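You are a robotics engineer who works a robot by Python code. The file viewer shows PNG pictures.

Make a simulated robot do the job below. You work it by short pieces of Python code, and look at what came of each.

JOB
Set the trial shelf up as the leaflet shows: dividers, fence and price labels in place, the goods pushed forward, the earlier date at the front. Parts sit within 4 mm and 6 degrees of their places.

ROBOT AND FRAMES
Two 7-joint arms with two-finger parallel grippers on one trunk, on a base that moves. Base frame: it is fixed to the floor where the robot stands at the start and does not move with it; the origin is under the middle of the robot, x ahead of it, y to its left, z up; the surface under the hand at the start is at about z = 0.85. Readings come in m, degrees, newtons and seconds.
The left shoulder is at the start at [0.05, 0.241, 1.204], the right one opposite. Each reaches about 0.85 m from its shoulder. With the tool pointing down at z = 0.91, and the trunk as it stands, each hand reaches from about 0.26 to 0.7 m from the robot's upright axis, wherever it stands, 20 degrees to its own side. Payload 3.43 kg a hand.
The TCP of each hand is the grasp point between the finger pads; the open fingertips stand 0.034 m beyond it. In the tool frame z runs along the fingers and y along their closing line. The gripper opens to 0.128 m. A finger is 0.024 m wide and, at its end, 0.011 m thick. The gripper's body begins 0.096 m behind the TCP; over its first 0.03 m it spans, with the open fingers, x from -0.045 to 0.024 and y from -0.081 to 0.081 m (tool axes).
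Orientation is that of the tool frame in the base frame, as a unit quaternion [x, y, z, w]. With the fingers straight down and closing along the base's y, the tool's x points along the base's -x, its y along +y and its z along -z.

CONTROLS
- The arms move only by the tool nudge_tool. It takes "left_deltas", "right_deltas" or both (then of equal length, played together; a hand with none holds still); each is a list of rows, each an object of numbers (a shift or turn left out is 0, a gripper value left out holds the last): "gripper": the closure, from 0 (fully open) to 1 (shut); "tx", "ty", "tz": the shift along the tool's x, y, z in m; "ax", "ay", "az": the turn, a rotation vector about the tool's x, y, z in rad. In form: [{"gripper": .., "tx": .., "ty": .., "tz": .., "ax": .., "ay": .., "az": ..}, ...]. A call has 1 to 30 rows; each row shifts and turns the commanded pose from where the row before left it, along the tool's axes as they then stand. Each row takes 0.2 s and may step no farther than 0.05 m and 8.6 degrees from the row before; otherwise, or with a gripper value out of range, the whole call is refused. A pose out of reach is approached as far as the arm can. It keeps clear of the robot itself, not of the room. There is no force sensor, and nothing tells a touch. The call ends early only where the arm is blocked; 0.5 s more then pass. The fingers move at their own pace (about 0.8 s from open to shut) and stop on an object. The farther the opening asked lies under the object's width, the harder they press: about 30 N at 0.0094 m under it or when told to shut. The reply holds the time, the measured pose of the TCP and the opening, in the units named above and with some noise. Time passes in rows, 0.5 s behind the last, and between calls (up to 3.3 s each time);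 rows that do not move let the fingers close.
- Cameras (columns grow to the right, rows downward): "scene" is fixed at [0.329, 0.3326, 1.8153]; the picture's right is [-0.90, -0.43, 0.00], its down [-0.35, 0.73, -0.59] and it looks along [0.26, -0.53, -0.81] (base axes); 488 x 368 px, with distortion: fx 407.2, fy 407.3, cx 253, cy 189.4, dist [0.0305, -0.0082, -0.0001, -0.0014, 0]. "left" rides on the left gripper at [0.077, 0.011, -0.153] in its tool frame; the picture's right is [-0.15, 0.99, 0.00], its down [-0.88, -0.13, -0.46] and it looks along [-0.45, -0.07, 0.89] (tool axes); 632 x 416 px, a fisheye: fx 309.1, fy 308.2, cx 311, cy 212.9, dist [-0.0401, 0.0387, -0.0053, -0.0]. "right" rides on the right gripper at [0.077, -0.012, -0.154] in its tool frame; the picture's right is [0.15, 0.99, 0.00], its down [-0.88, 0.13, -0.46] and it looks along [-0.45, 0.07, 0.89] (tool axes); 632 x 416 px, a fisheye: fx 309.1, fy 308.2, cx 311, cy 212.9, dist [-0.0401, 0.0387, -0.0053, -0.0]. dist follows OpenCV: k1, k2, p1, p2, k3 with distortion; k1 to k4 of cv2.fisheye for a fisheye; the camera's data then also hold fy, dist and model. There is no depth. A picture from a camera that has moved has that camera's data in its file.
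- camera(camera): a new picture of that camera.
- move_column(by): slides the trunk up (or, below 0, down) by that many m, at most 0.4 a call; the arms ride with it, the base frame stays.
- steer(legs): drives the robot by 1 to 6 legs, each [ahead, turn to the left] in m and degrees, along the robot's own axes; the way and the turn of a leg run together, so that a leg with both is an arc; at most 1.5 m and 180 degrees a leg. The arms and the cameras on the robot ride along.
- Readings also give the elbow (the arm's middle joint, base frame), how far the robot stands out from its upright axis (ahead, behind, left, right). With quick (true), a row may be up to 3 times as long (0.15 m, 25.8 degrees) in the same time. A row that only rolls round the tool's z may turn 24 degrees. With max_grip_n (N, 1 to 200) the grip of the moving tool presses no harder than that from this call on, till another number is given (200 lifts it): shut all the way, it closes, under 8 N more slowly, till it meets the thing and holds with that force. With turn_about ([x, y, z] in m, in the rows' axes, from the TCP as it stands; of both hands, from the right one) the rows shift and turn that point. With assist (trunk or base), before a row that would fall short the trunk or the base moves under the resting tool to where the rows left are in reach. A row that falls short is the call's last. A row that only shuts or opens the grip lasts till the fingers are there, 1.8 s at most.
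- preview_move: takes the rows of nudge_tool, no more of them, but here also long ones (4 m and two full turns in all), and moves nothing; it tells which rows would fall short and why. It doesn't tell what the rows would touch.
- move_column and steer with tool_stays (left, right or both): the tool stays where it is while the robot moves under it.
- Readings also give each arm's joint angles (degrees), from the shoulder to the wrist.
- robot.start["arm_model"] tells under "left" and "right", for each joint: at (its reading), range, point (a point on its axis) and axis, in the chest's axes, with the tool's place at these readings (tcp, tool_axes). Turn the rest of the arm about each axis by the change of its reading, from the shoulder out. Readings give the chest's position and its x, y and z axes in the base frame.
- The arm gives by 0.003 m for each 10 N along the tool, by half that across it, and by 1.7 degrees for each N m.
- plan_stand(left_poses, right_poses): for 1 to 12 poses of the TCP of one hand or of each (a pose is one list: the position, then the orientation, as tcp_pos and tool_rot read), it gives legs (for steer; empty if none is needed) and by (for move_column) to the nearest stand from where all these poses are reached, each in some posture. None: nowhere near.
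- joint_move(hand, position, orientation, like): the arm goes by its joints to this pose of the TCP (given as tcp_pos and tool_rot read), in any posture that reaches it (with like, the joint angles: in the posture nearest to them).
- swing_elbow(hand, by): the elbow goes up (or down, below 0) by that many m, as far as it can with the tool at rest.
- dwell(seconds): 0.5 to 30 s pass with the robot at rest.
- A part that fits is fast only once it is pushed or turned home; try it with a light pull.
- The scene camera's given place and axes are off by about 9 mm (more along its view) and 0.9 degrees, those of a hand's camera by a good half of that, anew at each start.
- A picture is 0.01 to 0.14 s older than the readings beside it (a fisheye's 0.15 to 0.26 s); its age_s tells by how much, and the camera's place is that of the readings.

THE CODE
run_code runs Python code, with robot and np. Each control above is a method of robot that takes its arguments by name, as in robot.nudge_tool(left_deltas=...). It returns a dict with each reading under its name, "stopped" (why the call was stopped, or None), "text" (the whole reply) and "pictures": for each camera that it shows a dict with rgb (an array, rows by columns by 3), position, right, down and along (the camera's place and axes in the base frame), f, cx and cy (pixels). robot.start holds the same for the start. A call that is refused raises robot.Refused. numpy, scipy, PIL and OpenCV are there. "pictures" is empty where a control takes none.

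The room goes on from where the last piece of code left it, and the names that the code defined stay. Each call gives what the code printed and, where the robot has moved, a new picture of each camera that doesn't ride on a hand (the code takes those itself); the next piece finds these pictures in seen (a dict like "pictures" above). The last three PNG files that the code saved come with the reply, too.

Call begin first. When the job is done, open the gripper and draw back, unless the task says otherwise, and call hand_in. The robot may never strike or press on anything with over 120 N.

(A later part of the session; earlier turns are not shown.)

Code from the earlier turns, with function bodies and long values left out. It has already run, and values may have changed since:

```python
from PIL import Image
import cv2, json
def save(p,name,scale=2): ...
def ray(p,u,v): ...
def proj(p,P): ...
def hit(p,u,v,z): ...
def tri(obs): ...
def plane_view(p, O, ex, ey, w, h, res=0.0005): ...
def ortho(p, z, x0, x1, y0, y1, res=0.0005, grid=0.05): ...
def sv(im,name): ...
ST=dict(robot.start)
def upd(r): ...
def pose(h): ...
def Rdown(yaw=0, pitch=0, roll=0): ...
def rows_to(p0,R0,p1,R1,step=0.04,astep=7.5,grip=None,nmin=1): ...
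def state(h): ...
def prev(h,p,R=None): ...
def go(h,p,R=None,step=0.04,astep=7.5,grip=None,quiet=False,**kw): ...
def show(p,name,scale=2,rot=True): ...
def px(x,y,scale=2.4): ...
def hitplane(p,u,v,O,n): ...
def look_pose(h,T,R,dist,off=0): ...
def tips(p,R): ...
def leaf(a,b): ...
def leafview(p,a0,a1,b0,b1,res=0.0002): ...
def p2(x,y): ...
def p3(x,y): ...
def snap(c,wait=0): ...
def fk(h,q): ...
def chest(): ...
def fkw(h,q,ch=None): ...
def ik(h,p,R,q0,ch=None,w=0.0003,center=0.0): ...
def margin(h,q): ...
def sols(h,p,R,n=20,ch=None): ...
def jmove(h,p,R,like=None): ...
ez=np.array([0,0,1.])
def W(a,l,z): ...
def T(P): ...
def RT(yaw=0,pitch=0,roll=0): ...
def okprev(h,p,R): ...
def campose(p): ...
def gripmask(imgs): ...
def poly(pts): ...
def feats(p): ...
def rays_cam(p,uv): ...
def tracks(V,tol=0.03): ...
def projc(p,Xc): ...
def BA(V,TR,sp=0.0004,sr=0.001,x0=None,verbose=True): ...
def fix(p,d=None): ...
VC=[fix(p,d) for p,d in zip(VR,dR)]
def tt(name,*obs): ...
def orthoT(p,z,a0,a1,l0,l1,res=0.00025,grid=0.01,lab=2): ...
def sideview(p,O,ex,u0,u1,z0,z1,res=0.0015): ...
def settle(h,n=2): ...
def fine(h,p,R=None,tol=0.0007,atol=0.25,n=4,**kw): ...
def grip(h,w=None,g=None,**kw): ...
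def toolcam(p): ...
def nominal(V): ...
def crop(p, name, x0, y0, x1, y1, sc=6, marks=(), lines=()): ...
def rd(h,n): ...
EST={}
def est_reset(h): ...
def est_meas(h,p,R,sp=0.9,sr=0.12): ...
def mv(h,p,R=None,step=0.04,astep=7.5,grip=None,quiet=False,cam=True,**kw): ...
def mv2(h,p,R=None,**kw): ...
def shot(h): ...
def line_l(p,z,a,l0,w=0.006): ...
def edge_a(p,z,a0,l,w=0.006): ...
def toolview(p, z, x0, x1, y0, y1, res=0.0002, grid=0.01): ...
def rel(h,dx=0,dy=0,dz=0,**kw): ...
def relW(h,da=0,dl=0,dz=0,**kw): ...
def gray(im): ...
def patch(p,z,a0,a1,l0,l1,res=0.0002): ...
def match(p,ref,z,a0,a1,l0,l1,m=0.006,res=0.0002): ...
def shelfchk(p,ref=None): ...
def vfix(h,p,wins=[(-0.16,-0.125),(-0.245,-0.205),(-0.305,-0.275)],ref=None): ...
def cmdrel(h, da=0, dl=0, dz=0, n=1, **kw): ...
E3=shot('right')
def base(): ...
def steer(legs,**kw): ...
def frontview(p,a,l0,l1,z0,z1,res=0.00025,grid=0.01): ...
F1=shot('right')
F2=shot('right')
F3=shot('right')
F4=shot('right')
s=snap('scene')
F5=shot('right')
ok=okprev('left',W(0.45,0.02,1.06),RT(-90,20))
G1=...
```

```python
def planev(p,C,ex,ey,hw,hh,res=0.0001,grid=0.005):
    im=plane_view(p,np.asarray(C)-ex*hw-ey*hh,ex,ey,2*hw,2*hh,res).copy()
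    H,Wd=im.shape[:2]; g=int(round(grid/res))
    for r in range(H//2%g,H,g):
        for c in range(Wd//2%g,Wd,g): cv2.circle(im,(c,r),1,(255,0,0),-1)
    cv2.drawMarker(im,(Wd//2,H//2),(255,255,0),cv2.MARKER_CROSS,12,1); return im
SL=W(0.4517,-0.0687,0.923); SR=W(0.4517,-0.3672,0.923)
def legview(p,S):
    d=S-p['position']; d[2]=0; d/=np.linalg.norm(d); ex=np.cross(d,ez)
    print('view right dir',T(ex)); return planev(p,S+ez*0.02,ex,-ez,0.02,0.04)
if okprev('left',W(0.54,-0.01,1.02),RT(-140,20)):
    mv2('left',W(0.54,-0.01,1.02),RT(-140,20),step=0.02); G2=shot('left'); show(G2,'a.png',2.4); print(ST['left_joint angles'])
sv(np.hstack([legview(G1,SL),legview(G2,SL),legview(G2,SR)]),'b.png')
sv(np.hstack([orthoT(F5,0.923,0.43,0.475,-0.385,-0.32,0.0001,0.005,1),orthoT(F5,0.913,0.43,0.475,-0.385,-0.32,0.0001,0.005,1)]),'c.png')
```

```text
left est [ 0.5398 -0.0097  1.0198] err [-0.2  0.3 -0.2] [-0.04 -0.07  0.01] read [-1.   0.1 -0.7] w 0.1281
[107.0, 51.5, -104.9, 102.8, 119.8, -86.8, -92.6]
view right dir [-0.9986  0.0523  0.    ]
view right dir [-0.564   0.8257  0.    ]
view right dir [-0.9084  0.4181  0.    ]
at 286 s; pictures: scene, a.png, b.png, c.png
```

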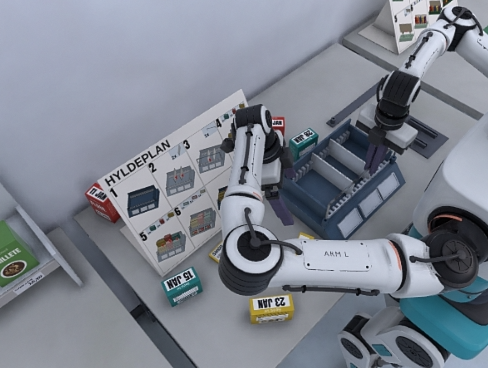

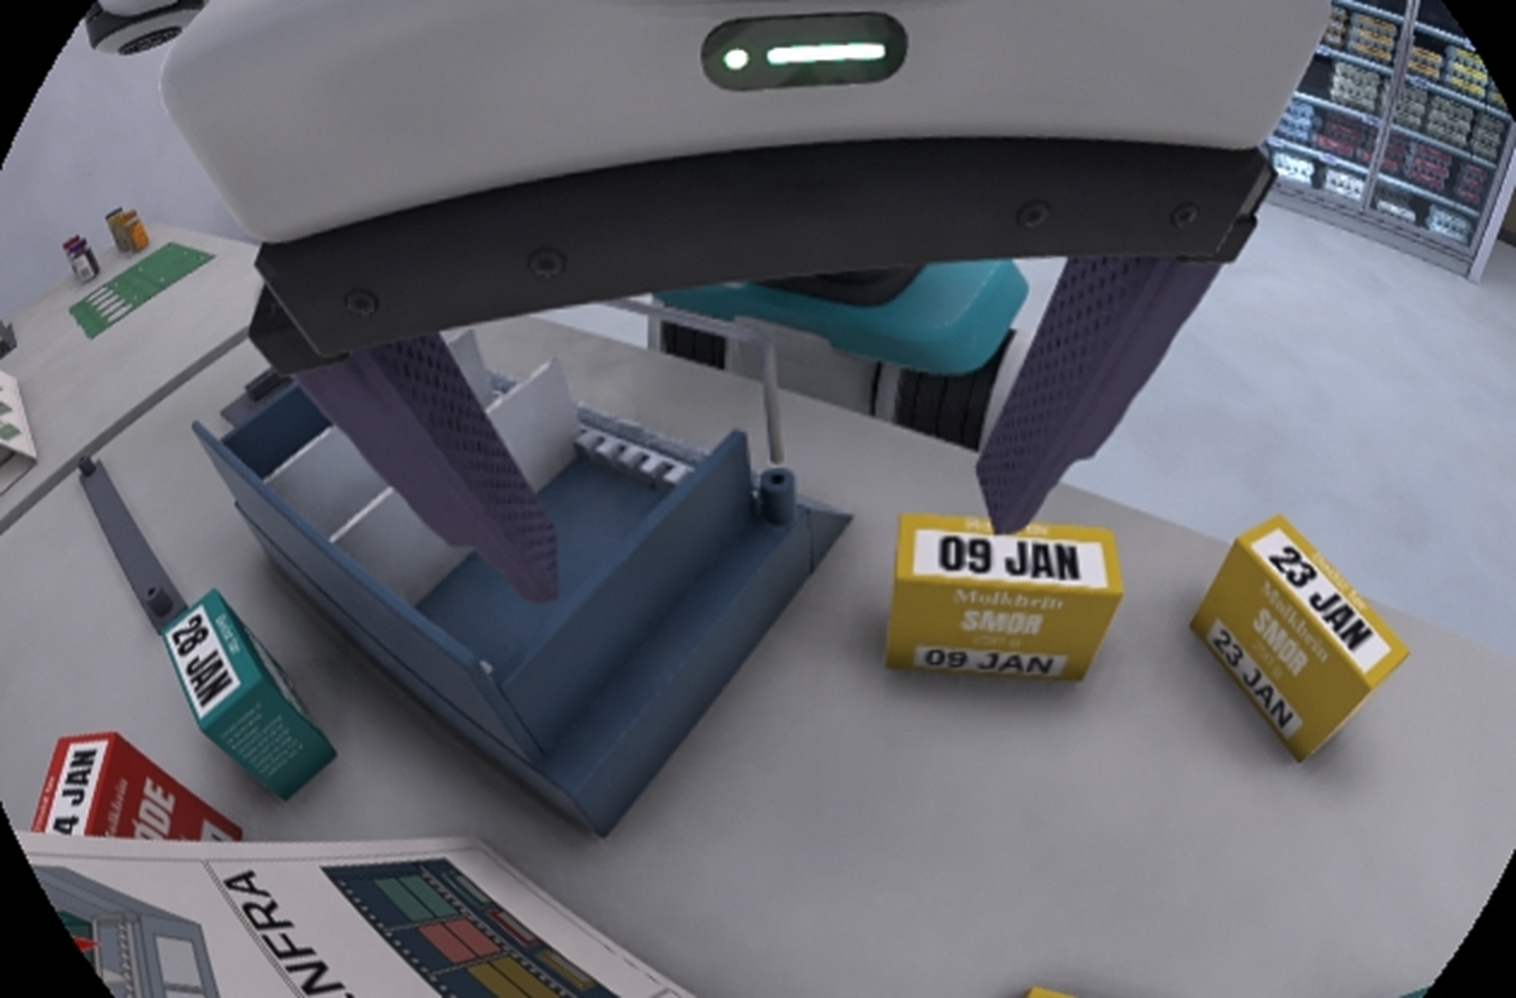

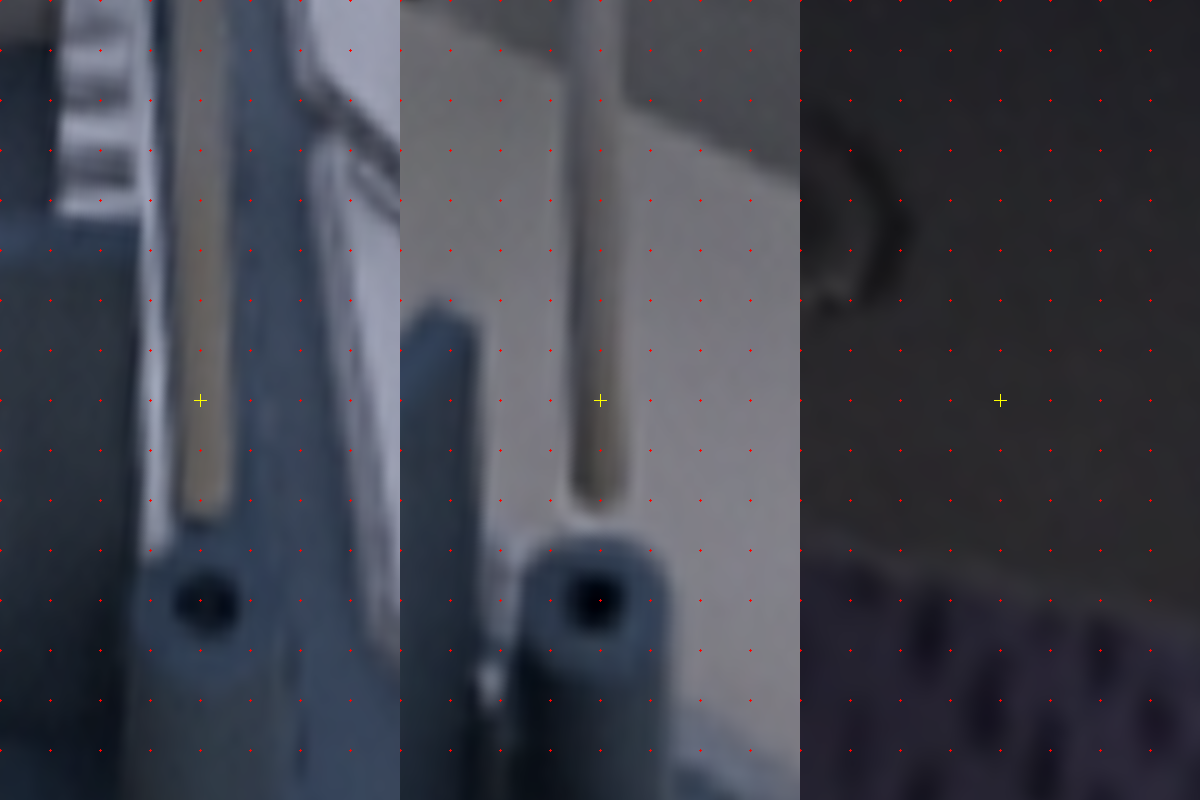

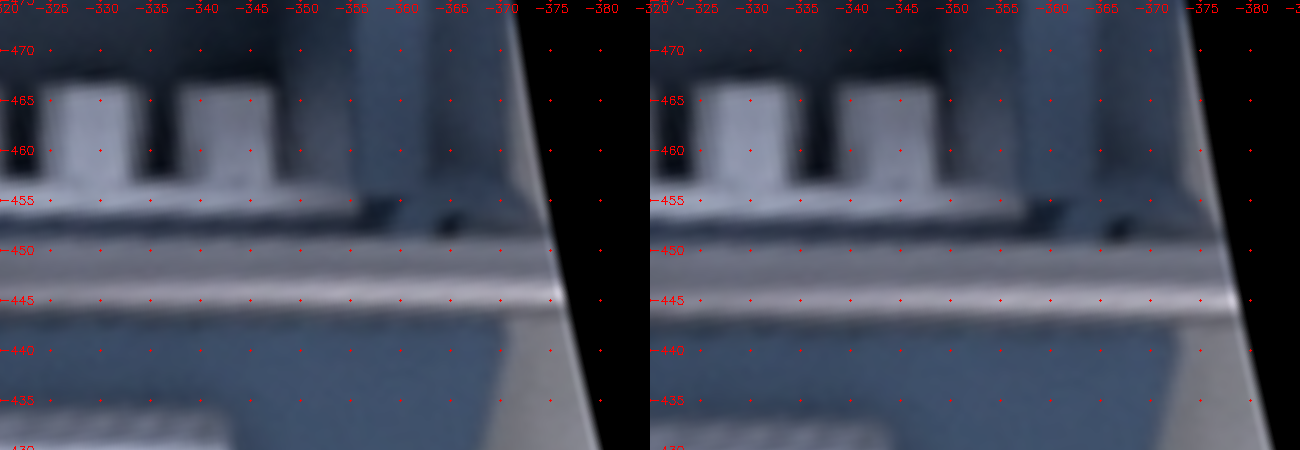

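```python
ims=[]
for dz in [-0.008,-0.004,-0.004]:
    cmdrel('right',dz=dz,n=3); G2=shot('left'); ims.append(legview(G2,SL))
sv(np.hstack(ims),'a.png'); F6=shot('right')
sv(orthoT(F6,0.923,0.43,0.475,-0.385,-0.25,0.0001,0.005,1),'b.png')
```

```text
cmd [ 0.452  -0.2383  1.0041] tcp [-0.6  1.6  0.8] cam [ 0.8 -0.1  1.3] fk [0.3 1.  0.3] rot [ 0.  -0.   0.1] w 0.0045
view right dir [-0.564   0.8257  0.    ]
cmd [ 0.452  -0.2383  1.0001] tcp [1.  1.5 0.4] cam [ 0.1 -0.3  1. ] fk [0.3 0.8 0.4] rot [ 0.  -0.   0.1] w 0.0045
view right dir [-0.564   0.8257  0.    ]
cmd [ 0.452  -0.2383  0.9961] tcp [ 0.4 -0.1  0.9] cam [-0.8 -0.2  0.9] fk [-0.3  0.9  0.5] rot [ 0.  -0.   0.1] w 0.0045
view right dir [-0.564   0.8257  0.    ]
at 290 s; pictures: scene, a.png, b.png
```

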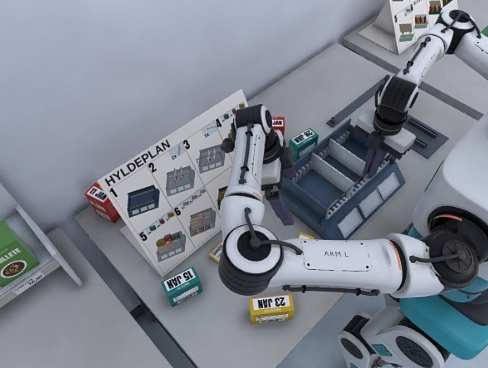

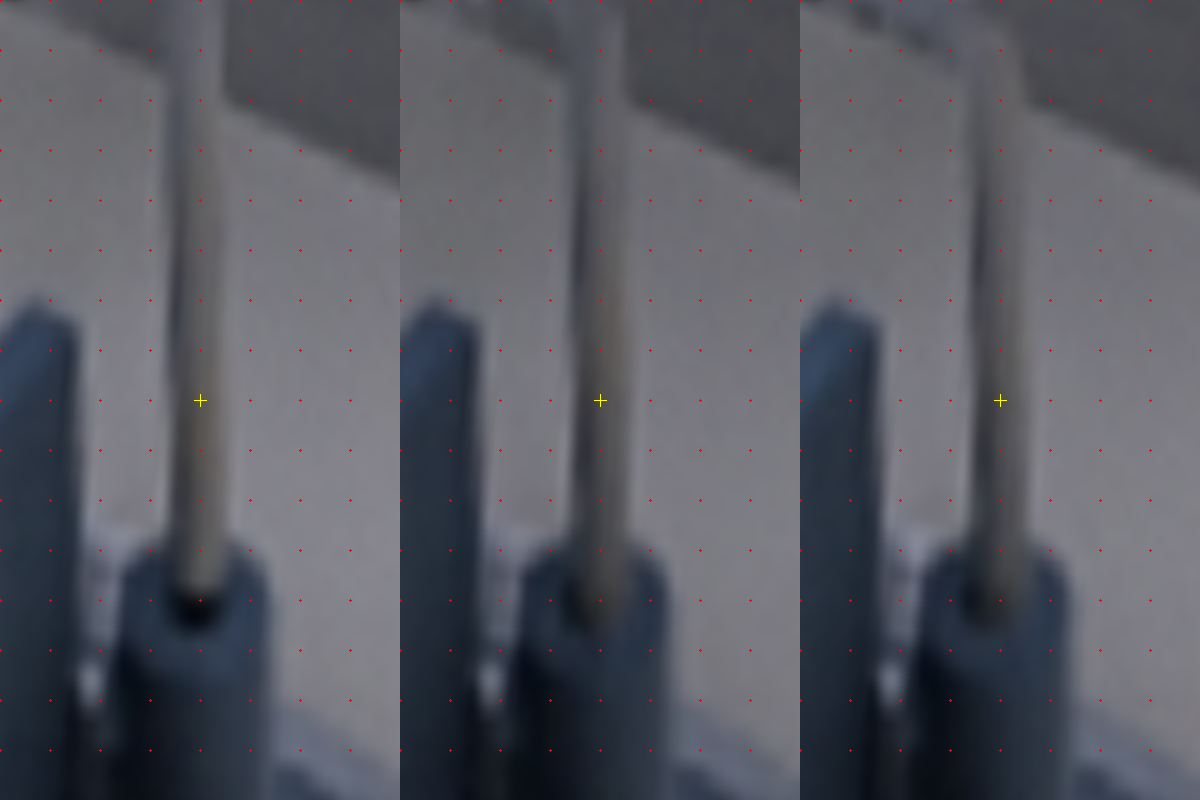

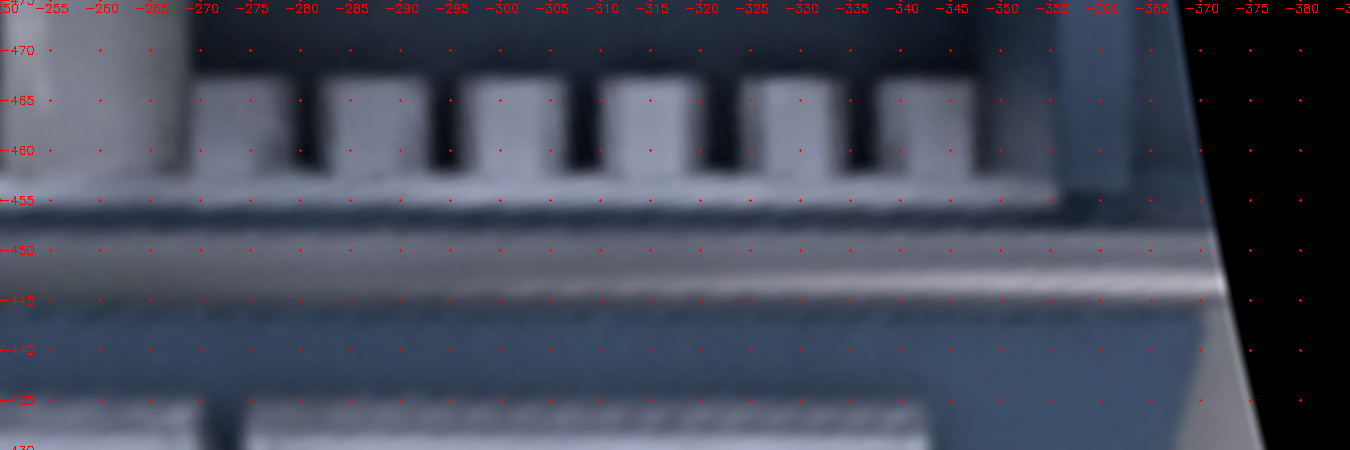

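```python
for dz in [-0.005,-0.005,-0.004,-0.003,-0.003]:
    cmdrel('right',dz=dz,n=3)
G2=shot('left'); show(G2,'a.png',2)
```

```text
cmd [ 0.452  -0.2383  0.9911] tcp [0.3 0.9 0.8] cam [ 0.4 -0.3  1.2] fk [0.2 0.9 0.7] rot [0.1 0.2 0.1] w 0.0045
cmd [ 0.452  -0.2383  0.9861] tcp [0.7 0.5 1.3] cam [-1.2 -0.3 -0.3] fk [-0.1  0.8  0.9] rot [0.1 0.2 0.1] w 0.0045
cmd [ 0.452  -0.2383  0.9821] tcp [ 0.1  1.9 -0.1] cam [-0.7 -0.7  2. ] fk [-0.2  0.7  0.6] rot [ 0.  -0.   0.1] w 0.0045
cmd [ 0.452  -0.2383  0.9791] tcp [-0.   0.7  0.7] cam [ 0.1 -0.5  1.2] fk [-0.3  0.7  0.3] rot [ 0.  -0.   0.1] w 0.0045
cmd [ 0.452  -0.2383  0.9761] tcp [0.1 1.1 2.8] cam [ 0.2 -0.7  2.4] fk [-0.2  0.9  2.9] rot [-0.   0.1  0.1] w 0.0045
at 297 s; pictures: scene, a.png
```

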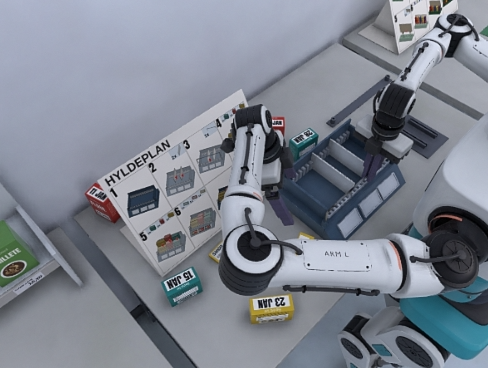

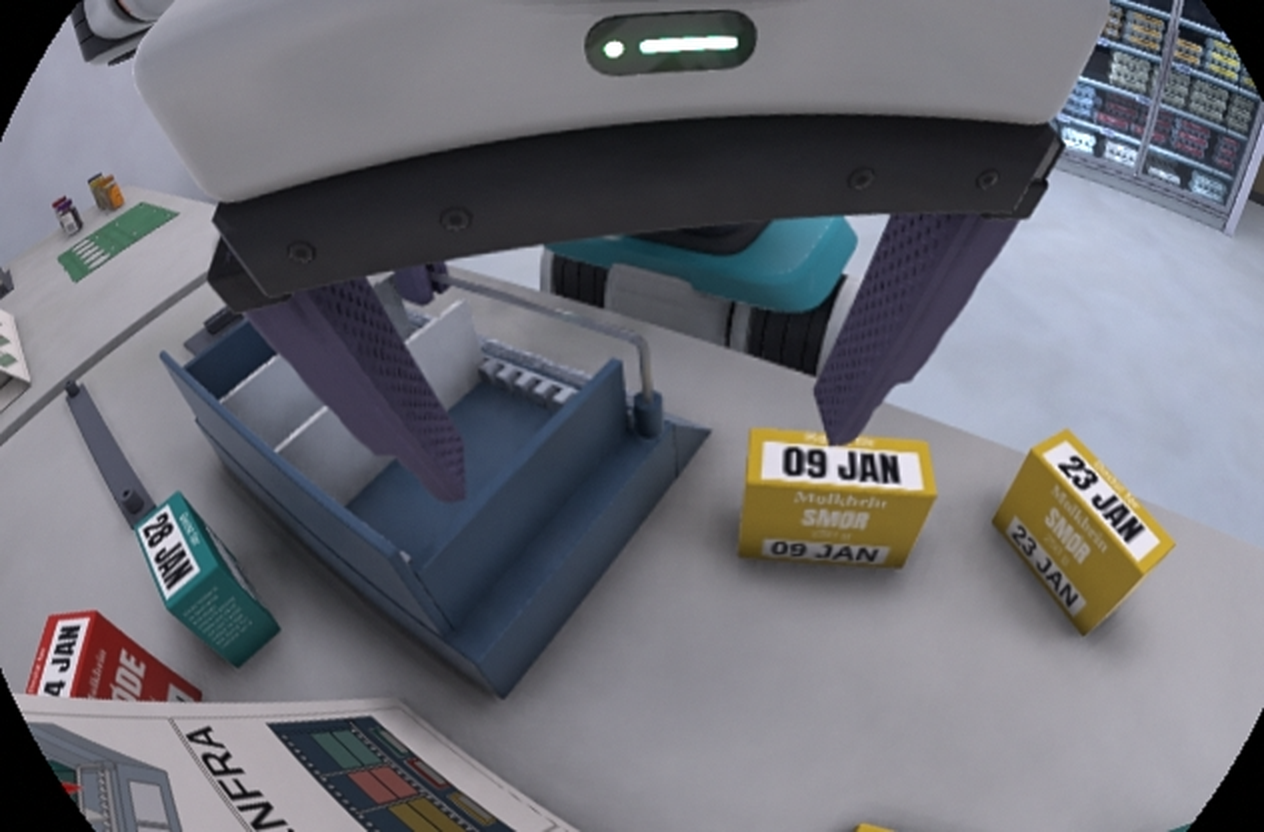

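```python
cmdrel('right',dz=-0.002,n=2)
cmdrel('right',dz=0.0045,n=2)
grip('right',w=0.025)
EST['right'][2]=1; relW('right',dz=0.07,step=0.015)
mv('left',W(0.52,0.1,1.08),RT(-90,10),quiet=True)
grip('right',g=0)
mv('right',W(0.5,-0.3,1.06),RT(45,5),quiet=True)
mv2('right',W(0.5,-0.25,1.04),RT(0,18)); H1=shot('right'); show(H1,'a.png',2.4); print(ST['right_joint angles'])
sv(frontview(H1,0.4517,-0.385,-0.05,0.895,0.975),'b.png')
```

```text
cmd [ 0.452  -0.2383  0.9741] tcp [-0.4  1.1  4.8] cam [-1.2  0.   5.8] fk [-0.3  0.3  4.9] rot [ 0.  -0.2  0.1] w 0.0045
cmd [ 0.452  -0.2383  0.9786] tcp [-0.2  1.1  0.3] cam [-1.1 -1.2 -0.2] fk [-0.9  0.8 -0.2] rot [-0.   0.1  0.1] w 0.0045
grip 0.0254 
right est [ 0.4516 -0.2384  1.0493] err [-0.4 -0.1  0.7] [-0.03  0.11  0.09] read [-0.8  1.1 -0.1] w 0.0254
grip 0.128 
right est [ 0.5005 -0.2502  1.0394] err [ 0.5 -0.2 -0.6] [ 0.26  0.38 -0.29] read [ 0.6 -0.4 -0.9] w 0.128
[102.2, 20.1, -88.0, 124.6, 86.0, -93.2, 105.5]
at 312 s; pictures: scene, a.png, b.png
```

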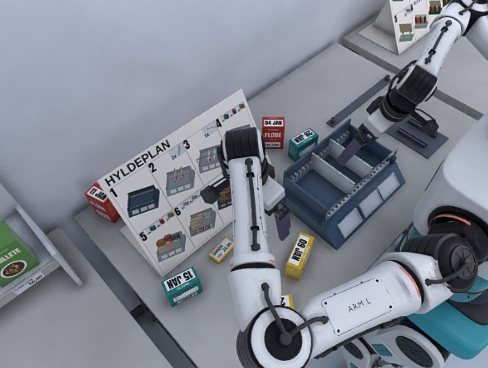

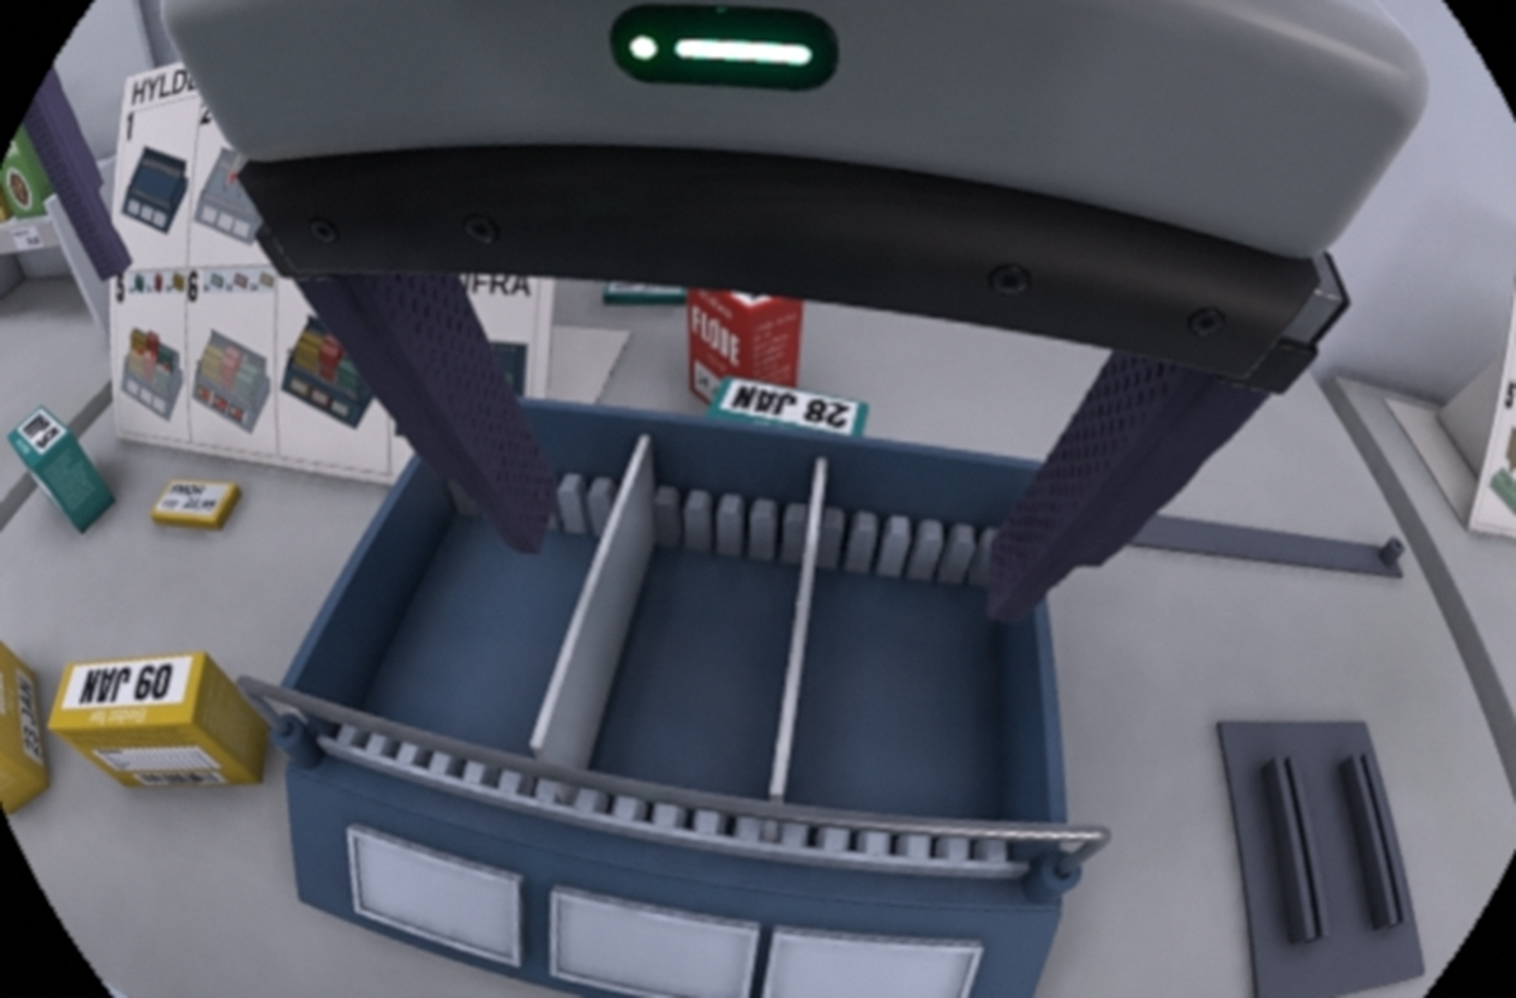

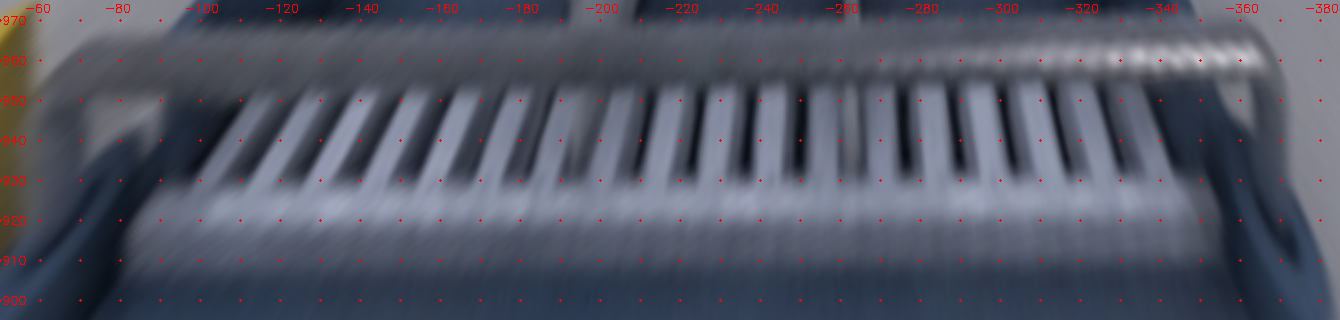

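```python
def pathrows(h,wps,step=0.15,astep=25):
    p0,R0=EST[h][:2]; rows=[]; idx=[]
    for p,R in wps:
        rows+=rows_to(p0,R0,p,R,step,astep); p0,R0=np.asarray(p),R; idx.append(len(rows))
    return rows,idx
def pvpath(h,wps,step=0.15,astep=40):
    rows,idx=pathrows(h,wps,step,astep); t=robot.preview_move(**{h+'_deltas':rows})['text']; print(idx,t); return 'every row' in t
mv('right',W(0.55,-0.55,1.1),RT(0,5),quiet=True)
print(ST['left_joint angles'])
pvpath('left',[(W(.44,.039,1.0),RT(-68)),(W(.44,.039,.93),RT(-68)),(W(.44,.039,1.07),RT(-68)),(W(.5,-0.0,1.07),RT(10)),(W(.5,-.137,1.07),RT(90)),(W(.5,-.137,.98),RT(90))])
pvpath('left',[(W(.44,.039,1.05),RT(0)),(W(.44,.039,1.0),RT(112)),(W(.44,.039,.93),RT(112)),(W(.44,.039,1.07),RT(112)),(W(.5,-0.0,1.07),RT(10)),(W(.5,-.137,1.07),RT(-90)),(W(.5,-.137,.98),RT(-90))])
pvpath('left',[(W(.5,-.137,1.07),RT(-90)),(W(.5,-.307,1.07),RT(-90)),(W(.5,-.307,.98),RT(-90))])
```

```text
[122.0, 73.6, -106.8, 114.2, 111.5, -92.5, -49.8]
[1, 2, 3, 5, 7, 8] every row is in reach
[3, 6, 7, 8, 11, 14, 15] left hand would fall short: row 7, 8 (row 7: joint 3, 7 at its end (1 is at the shoulder); short by 0.071 m and 2.0 degrees; another posture of the arm reaches the last pose; with assist the robot looks for a place from which the rows are in reach)
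[2, 4, 5] every row is in reach
at 314 s; pictures: scene
```

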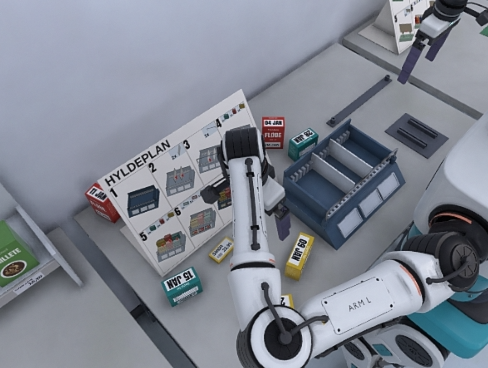

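```python
grip('left',w=0.066)
mv2('left',W(.4403,.039,1.0),RT(-68.4),step=0.03); K1=shot('left')
mv2('left',W(.4403,.039,0.965),RT(-68.4),step=0.02); K2=shot('left')
sv(np.hstack([toolview(K1,1.0-0.922,-0.07,0.07,-0.04,0.04),toolview(K2,0.965-0.922,-0.07,0.07,-0.04,0.04)]),'a.png'); print(ST['left_joint angles'])
```

```text
grip 0.0662 
left est [0.4411 0.0387 0.9999] err [ 0.8 -0.3 -0.1] [-0.01 -0.08  0.17] read [ 0.7 -1.6 -1. ] w 0.0662
left est [0.4407 0.0391 0.9648] err [ 0.4  0.1 -0.2] [0.04 0.11 0.11] read [ 0.7  0.9 -1. ] w 0.0662
[110.4, 68.7, -114.0, 138.9, 91.5, -81.4, -0.5]
at 321 s; pictures: scene, a.png
```

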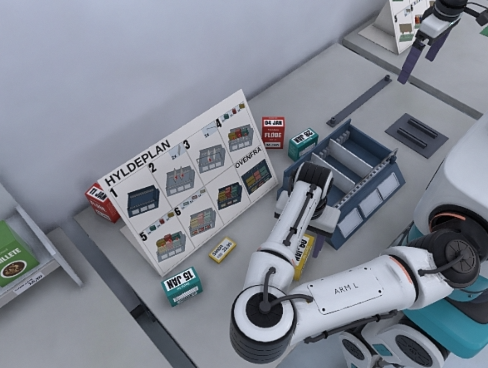

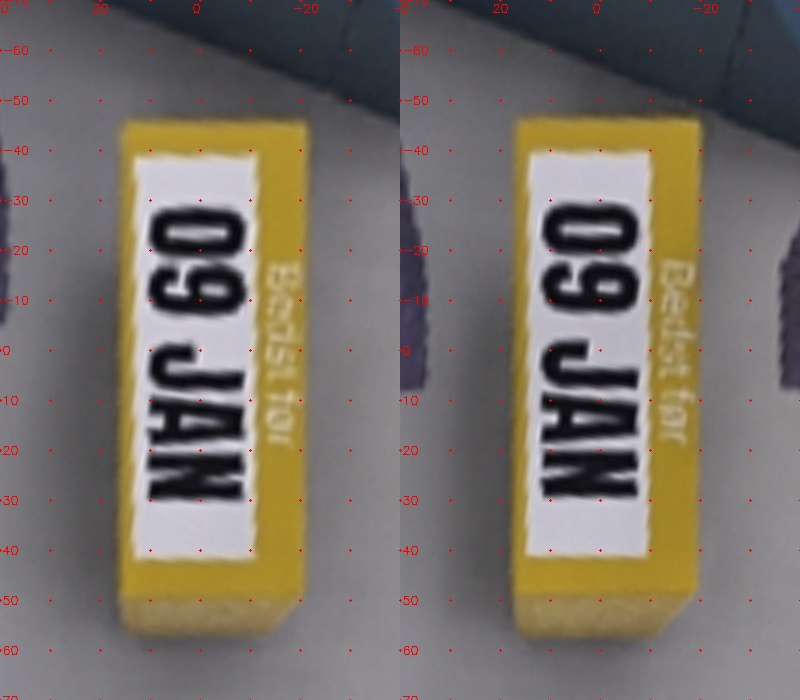

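```python
rel('left',dx=0.0013,dy=-0.0012,quiet=True)
p=EST['left'][0].copy(); p[2]=0.934; mv('left',p,step=0.012)
grip('left',g=1,max_grip_n=15); K3=shot('left')
relW('left',dz=0.02,step=0.007,quiet=True); relW('left',dz=0.12,step=0.025); K4=shot('left')
mv('left',W(.5,0.0,1.075),RT(10),step=0.025,astep=6,quiet=True)
mv2('left',W(.492,-.137,1.075),RT(90),step=0.025,astep=6); K5=shot('left'); print(ST['left_joint angles'])
sv(np.hstack([toolview(K,0.012,-0.07,0.07,-0.04,0.04) for K in (K3,K4,K5)]),'a.png'); show(K5,'b.png',2.4)
```

```text
left est [0.4385 0.0394 0.934 ] err [-0.7 -0.3 -0. ] [0.05 0.08 0.04] read [-2.1 -0.2  0.6] w 0.0662
grip 0.0378 
left est [0.4382 0.0396 1.0738] err [-0.2  0.3  0.1] [ 0.05  0.03 -0.27] read [0.5 0.5 1.2] w 0.0378
left est [ 0.4922 -0.1364  1.0751] err [0.2 0.6 0.1] [ 0.08  0.17 -0.01] read [ 1.3  2.  -0.2] w 0.0378
[133.3, 24.9, -115.4, 116.0, 124.8, -71.5, 165.4]
at 338 s; pictures: scene, a.png, b.png
```

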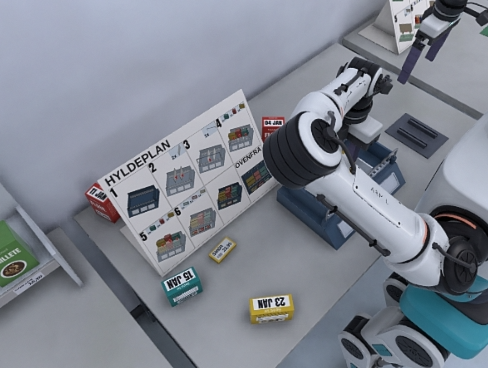

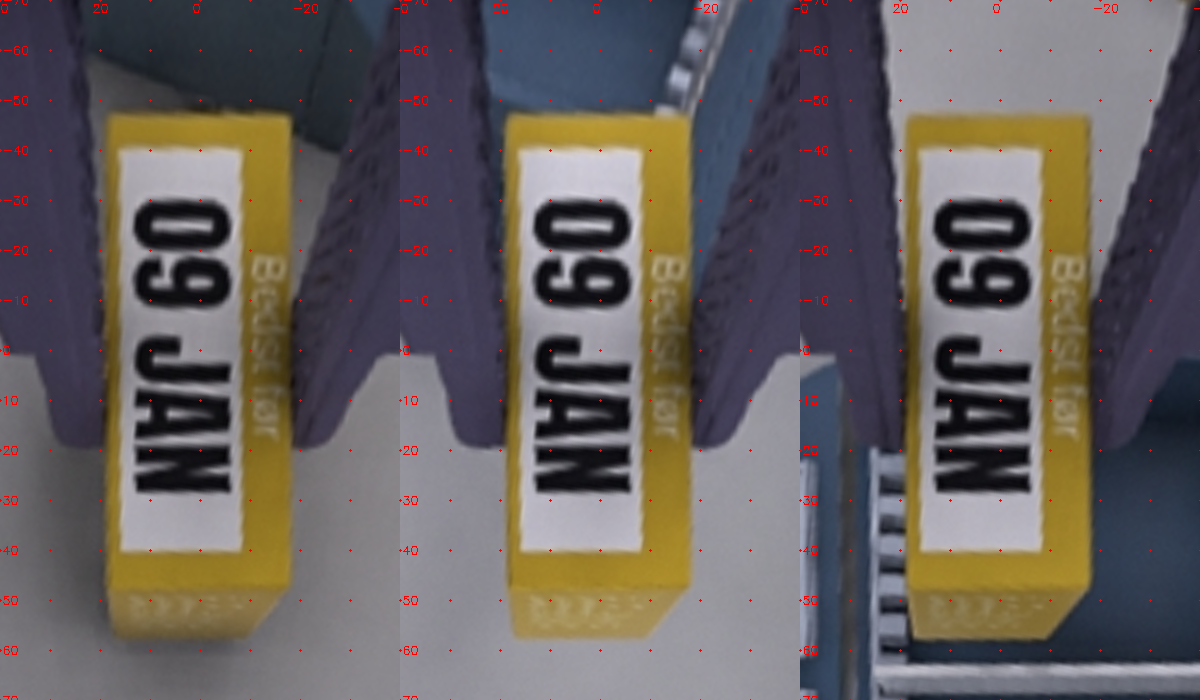

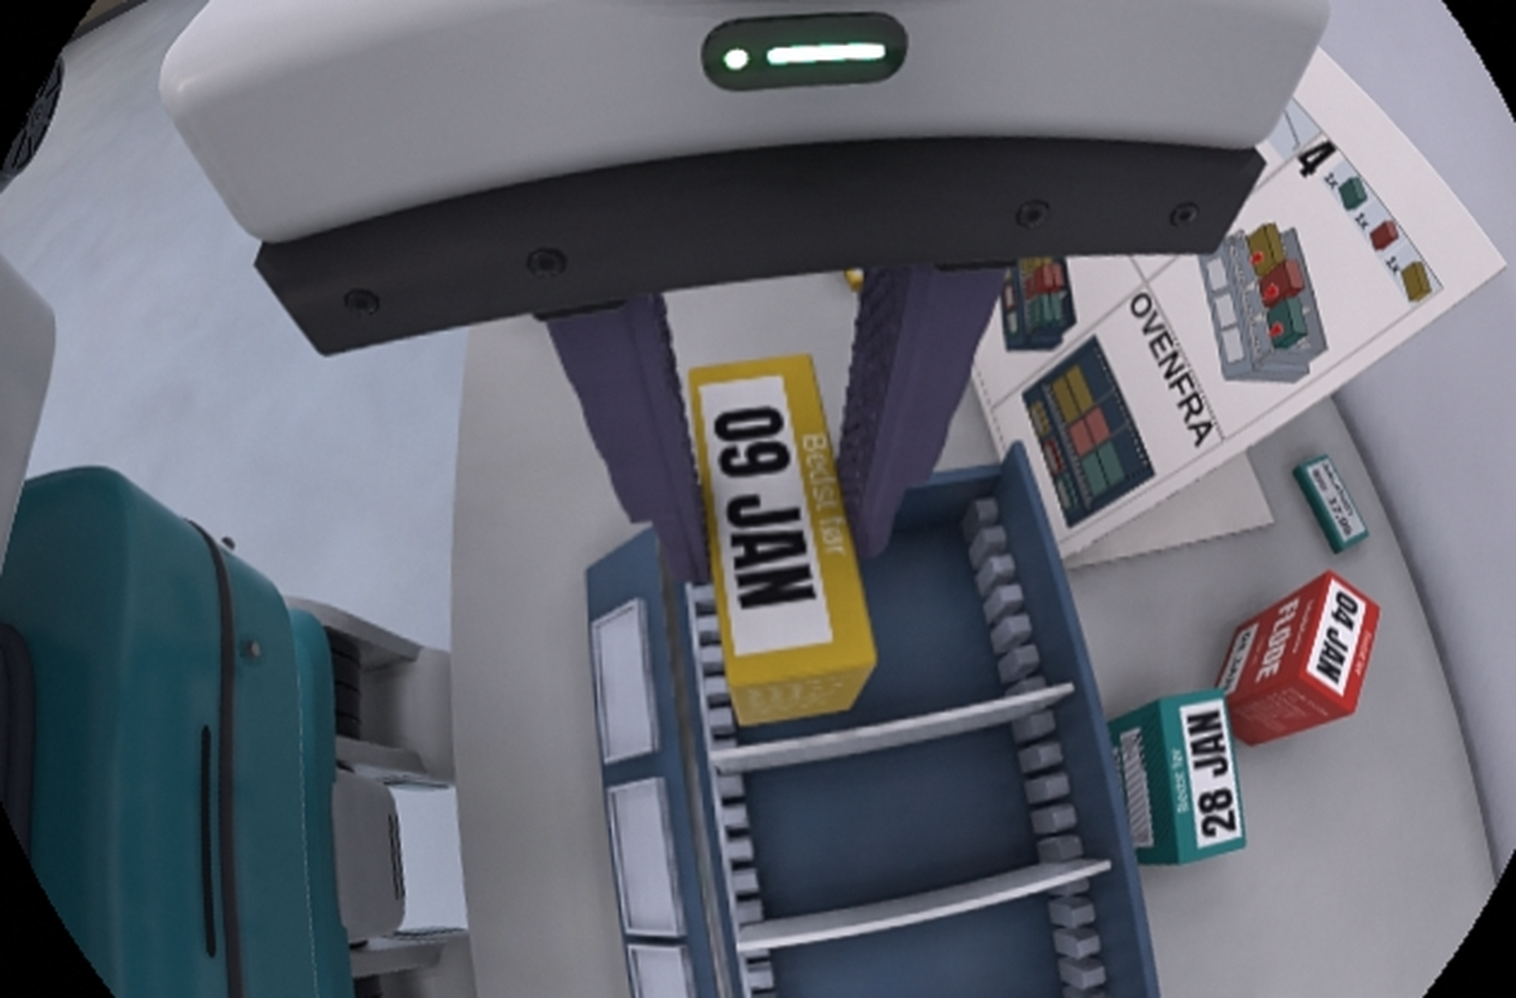

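```python
sv(np.vstack([orthoT(p,0.9515,0.50,0.53,-0.385,-0.055) for p in (E3,VC[0],VC[1],VC[8],VC[5],H1)]),'a.png')
def boxlines(C,w,d,z0,z1):
    out=[]
    for z in (z0,z1):
        out.append([W(C[0]+sa*d/2,C[1]+sl*w/2,z) for sa,sl in [(1,1),(1,-1),(-1,-1),(-1,1),(1,1)]])
    return out
mv2('left',W(.492,-.1368,1.053),RT(90),step=0.01); K6=shot('left')
sv(np.vstack([orthoT(K6,0.913,0.44,0.50,-0.30,-0.10,0.00015),orthoT(K6,0.962,0.44,0.53,-0.30,-0.10,0.00015)]),'b.png')
```

```text
left est [ 0.4922 -0.1362  1.0531] err [0.2 0.6 0.1] [-0.11  0.03  0.02] read [0.7 1.6 0.1] w 0.0378
at 340 s; pictures: scene, a.png, b.png
```

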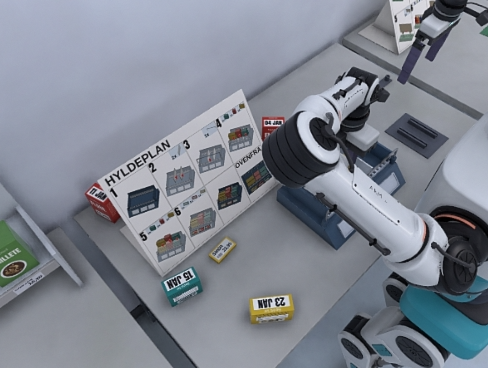

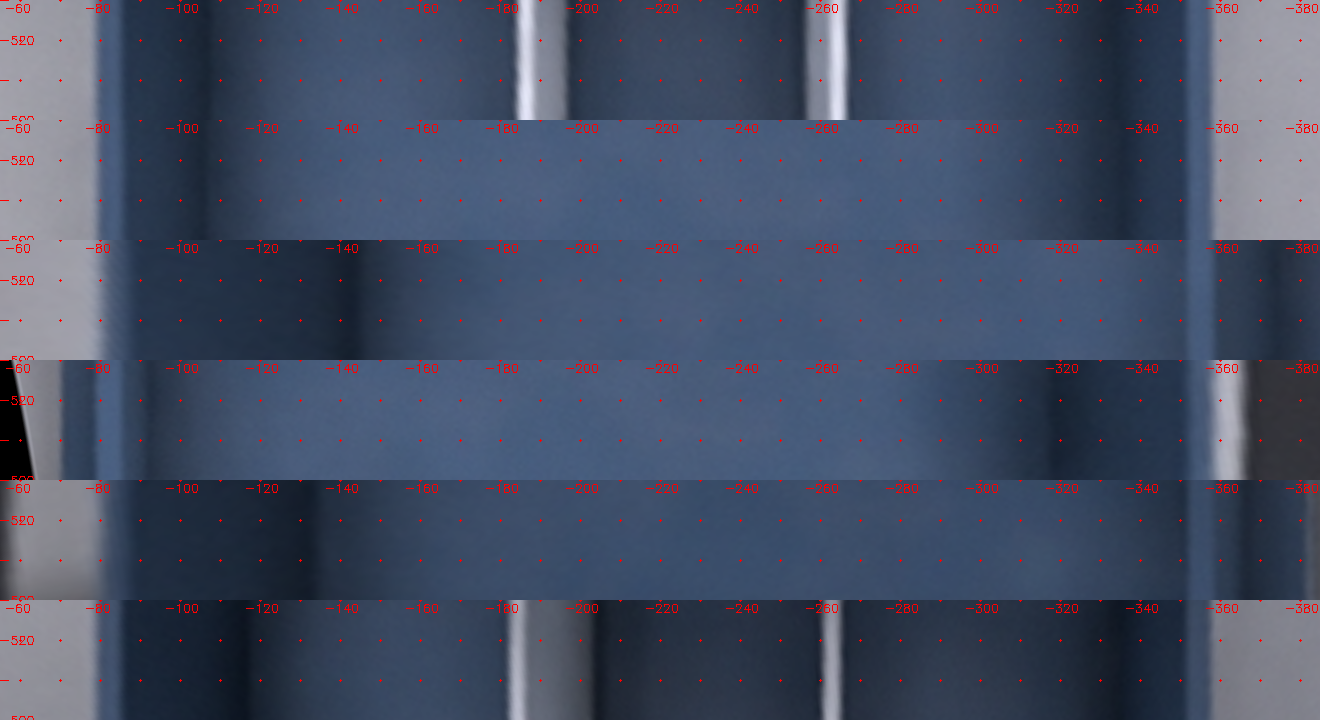

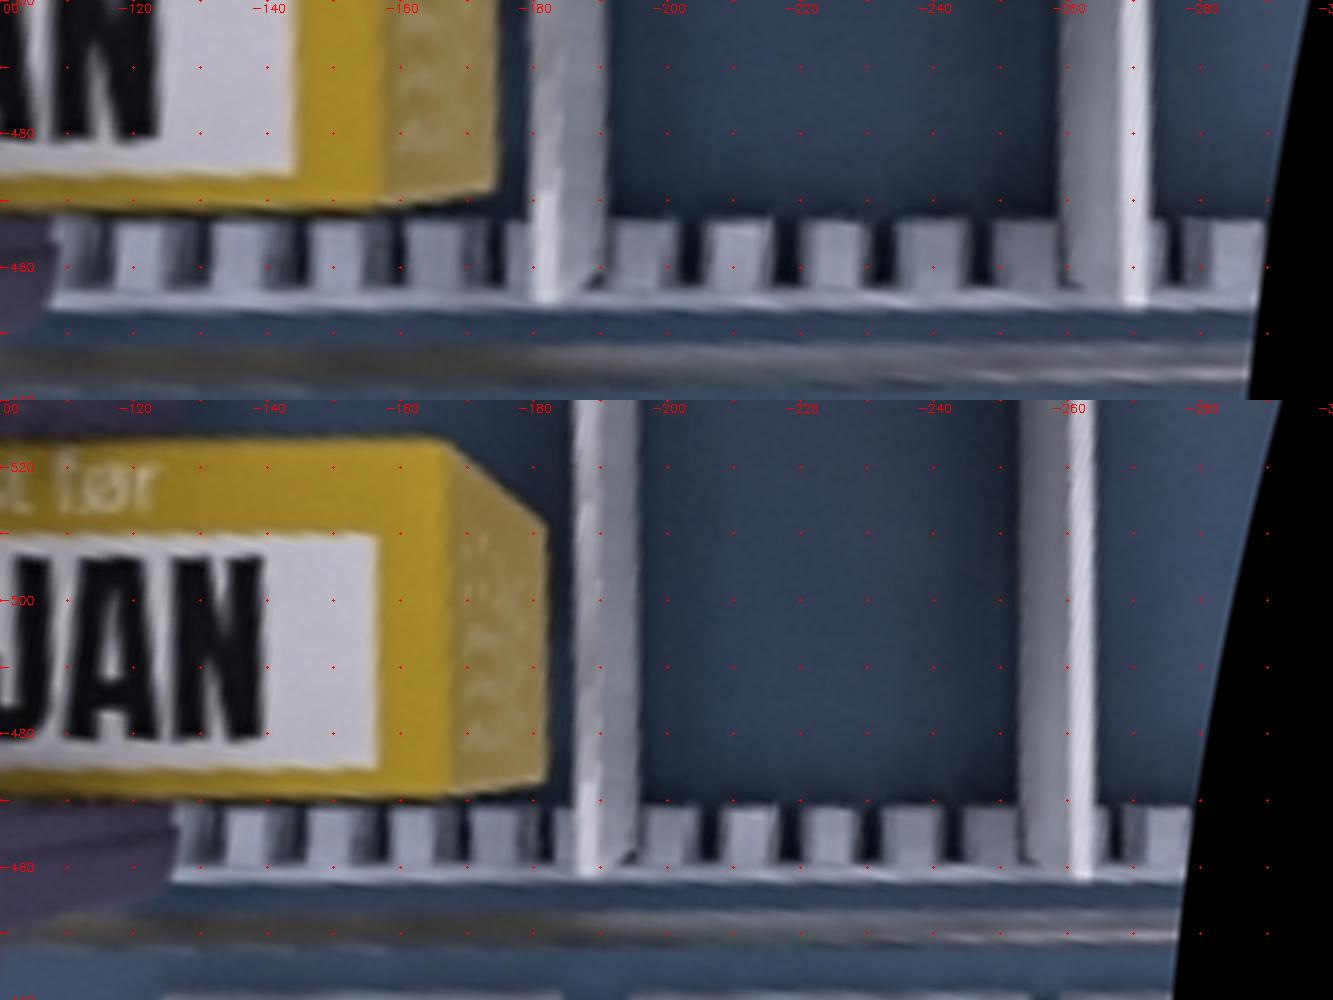

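```python
mv('left',W(.490,-.1357,1.02),RT(90),step=0.008)
mv('left',W(.490,-.1357,0.988),RT(90),step=0.008)
mv('left',W(.4874,-.1357,0.988),RT(90),step=0.002); K7=shot('left')
cmdrel('left',dz=-0.003,n=2); cmdrel('left',dz=-0.002,n=2); K8=shot('left')
sv(np.vstack([orthoT(K7,0.913,0.44,0.50,-0.25,-0.10,0.00012),orthoT(K8,0.962,0.44,0.53,-0.25,-0.10,0.00012)]),'b.png')
```

```text
left est [ 0.49   -0.1357  1.0202] err [-0.   0.   0.2] [-0.02 -0.12  0.04] read [0.5 0.  0.3] w 0.0378
left est [ 0.4902 -0.1357  0.9881] err [0.2 0.  0.1] [ 0.19 -0.03  0.04] read [ 0.3  0.4 -0.1] w 0.0378
left est [ 0.4876 -0.1357  0.9877] err [ 0.2 -0.  -0.3] [-0.03 -0.06  0.04] read [ 1.1  0.4 -1.4] w 0.0378
cmd [ 0.4876 -0.1357  0.9847] tcp [ 0.7  1.2 -0.9] cam [ 0.3  1.4 -0.5] fk [0.4 1.8 0.2] rot [ 0.  -0.1  0.1] w 0.0378
cmd [ 0.4876 -0.1357  0.9827] tcp [-0.1  0.6 -0.2] cam [1.2 1.  0.4] fk [0.5 1.5 0.6] rot [-0.2 -0.1  0.1] w 0.0378
at 348 s; pictures: scene, b.png
```

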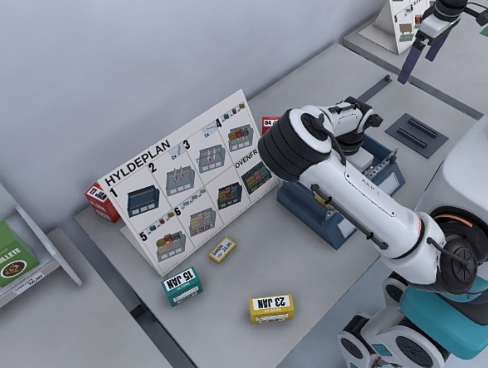

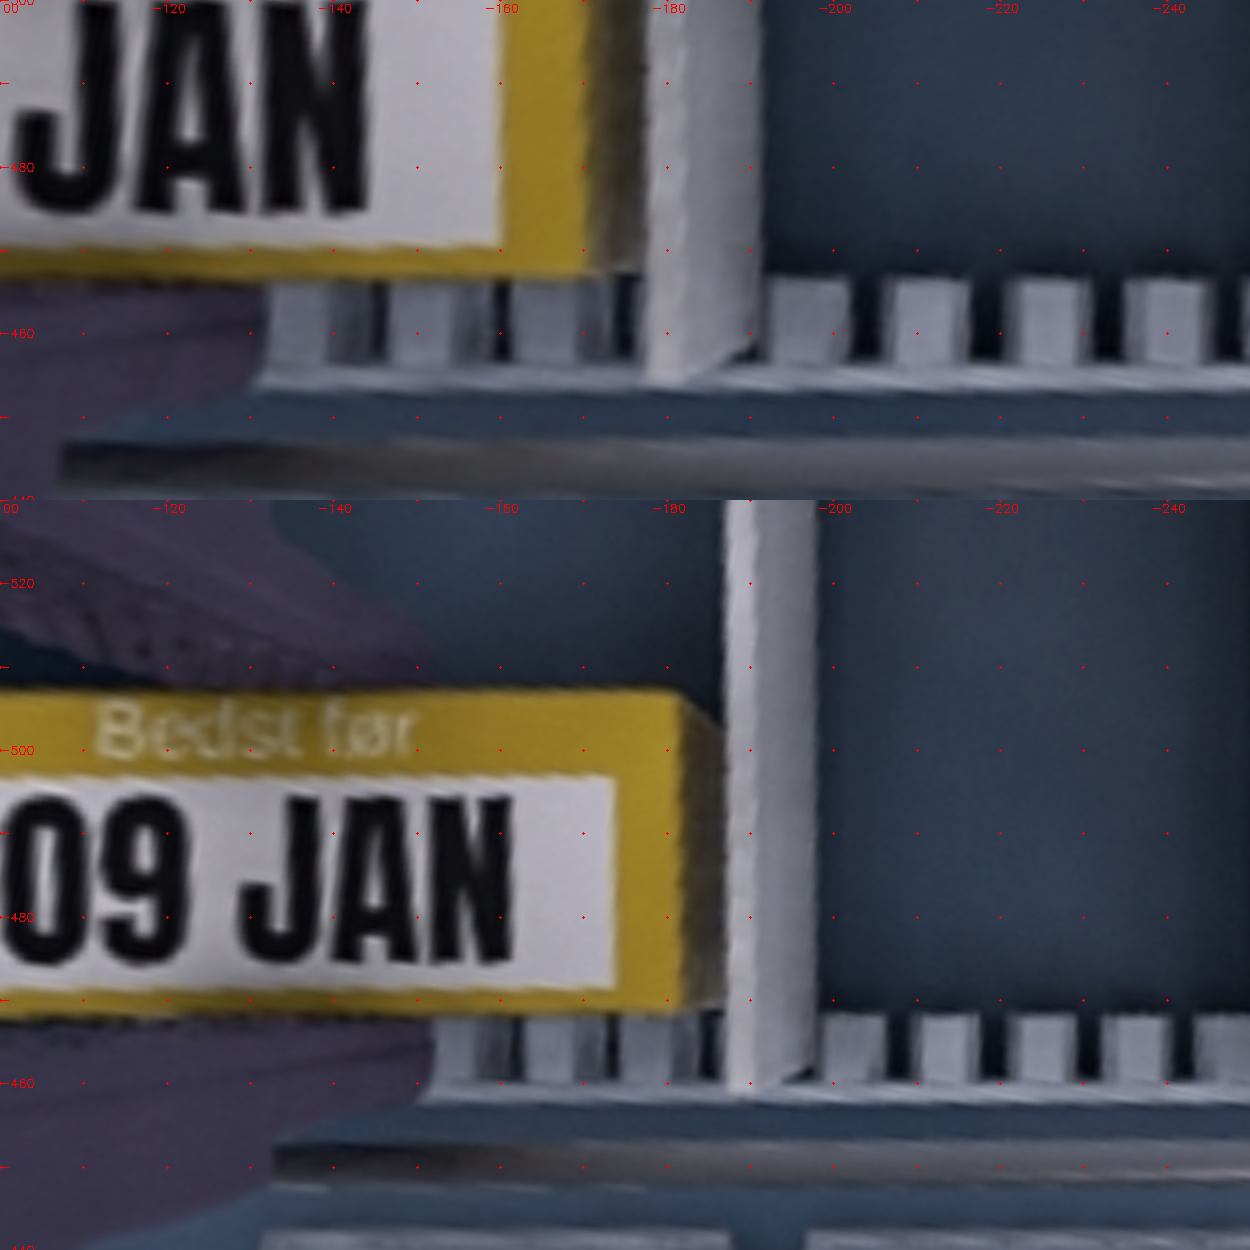

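```python
cmdrel('left',dz=-0.001,n=1)
grip('left',w=0.0425)
relW('left',dz=0.035,step=0.007,quiet=True); relW('left',dz=0.05,step=0.02); K9=shot('left')
sv(np.vstack([orthoT(K9,0.913,0.44,0.50,-0.25,-0.07,0.00015),orthoT(K9,0.972,0.44,0.53,-0.25,-0.07,0.00015)]),'b.png')
mv('left',W(.52,0.05,1.08),RT(0),quiet=True)
```

```text
cmd [ 0.4876 -0.1357  0.9817] tcp [-0.4 -0.   0.7] cam [0.6 0.5 2.5] fk [0.3 1.1 1.8] rot [-0.2 -0.2  0.1] w 0.0378
grip 0.0428 
left est [ 0.4876 -0.1357  1.0662] err [ 0.1 -0.1 -0.5] [0.11 0.   0.05] read [-0.1 -0.1 -0.3] w 0.0428
at 356 s; pictures: scene, b.png
```

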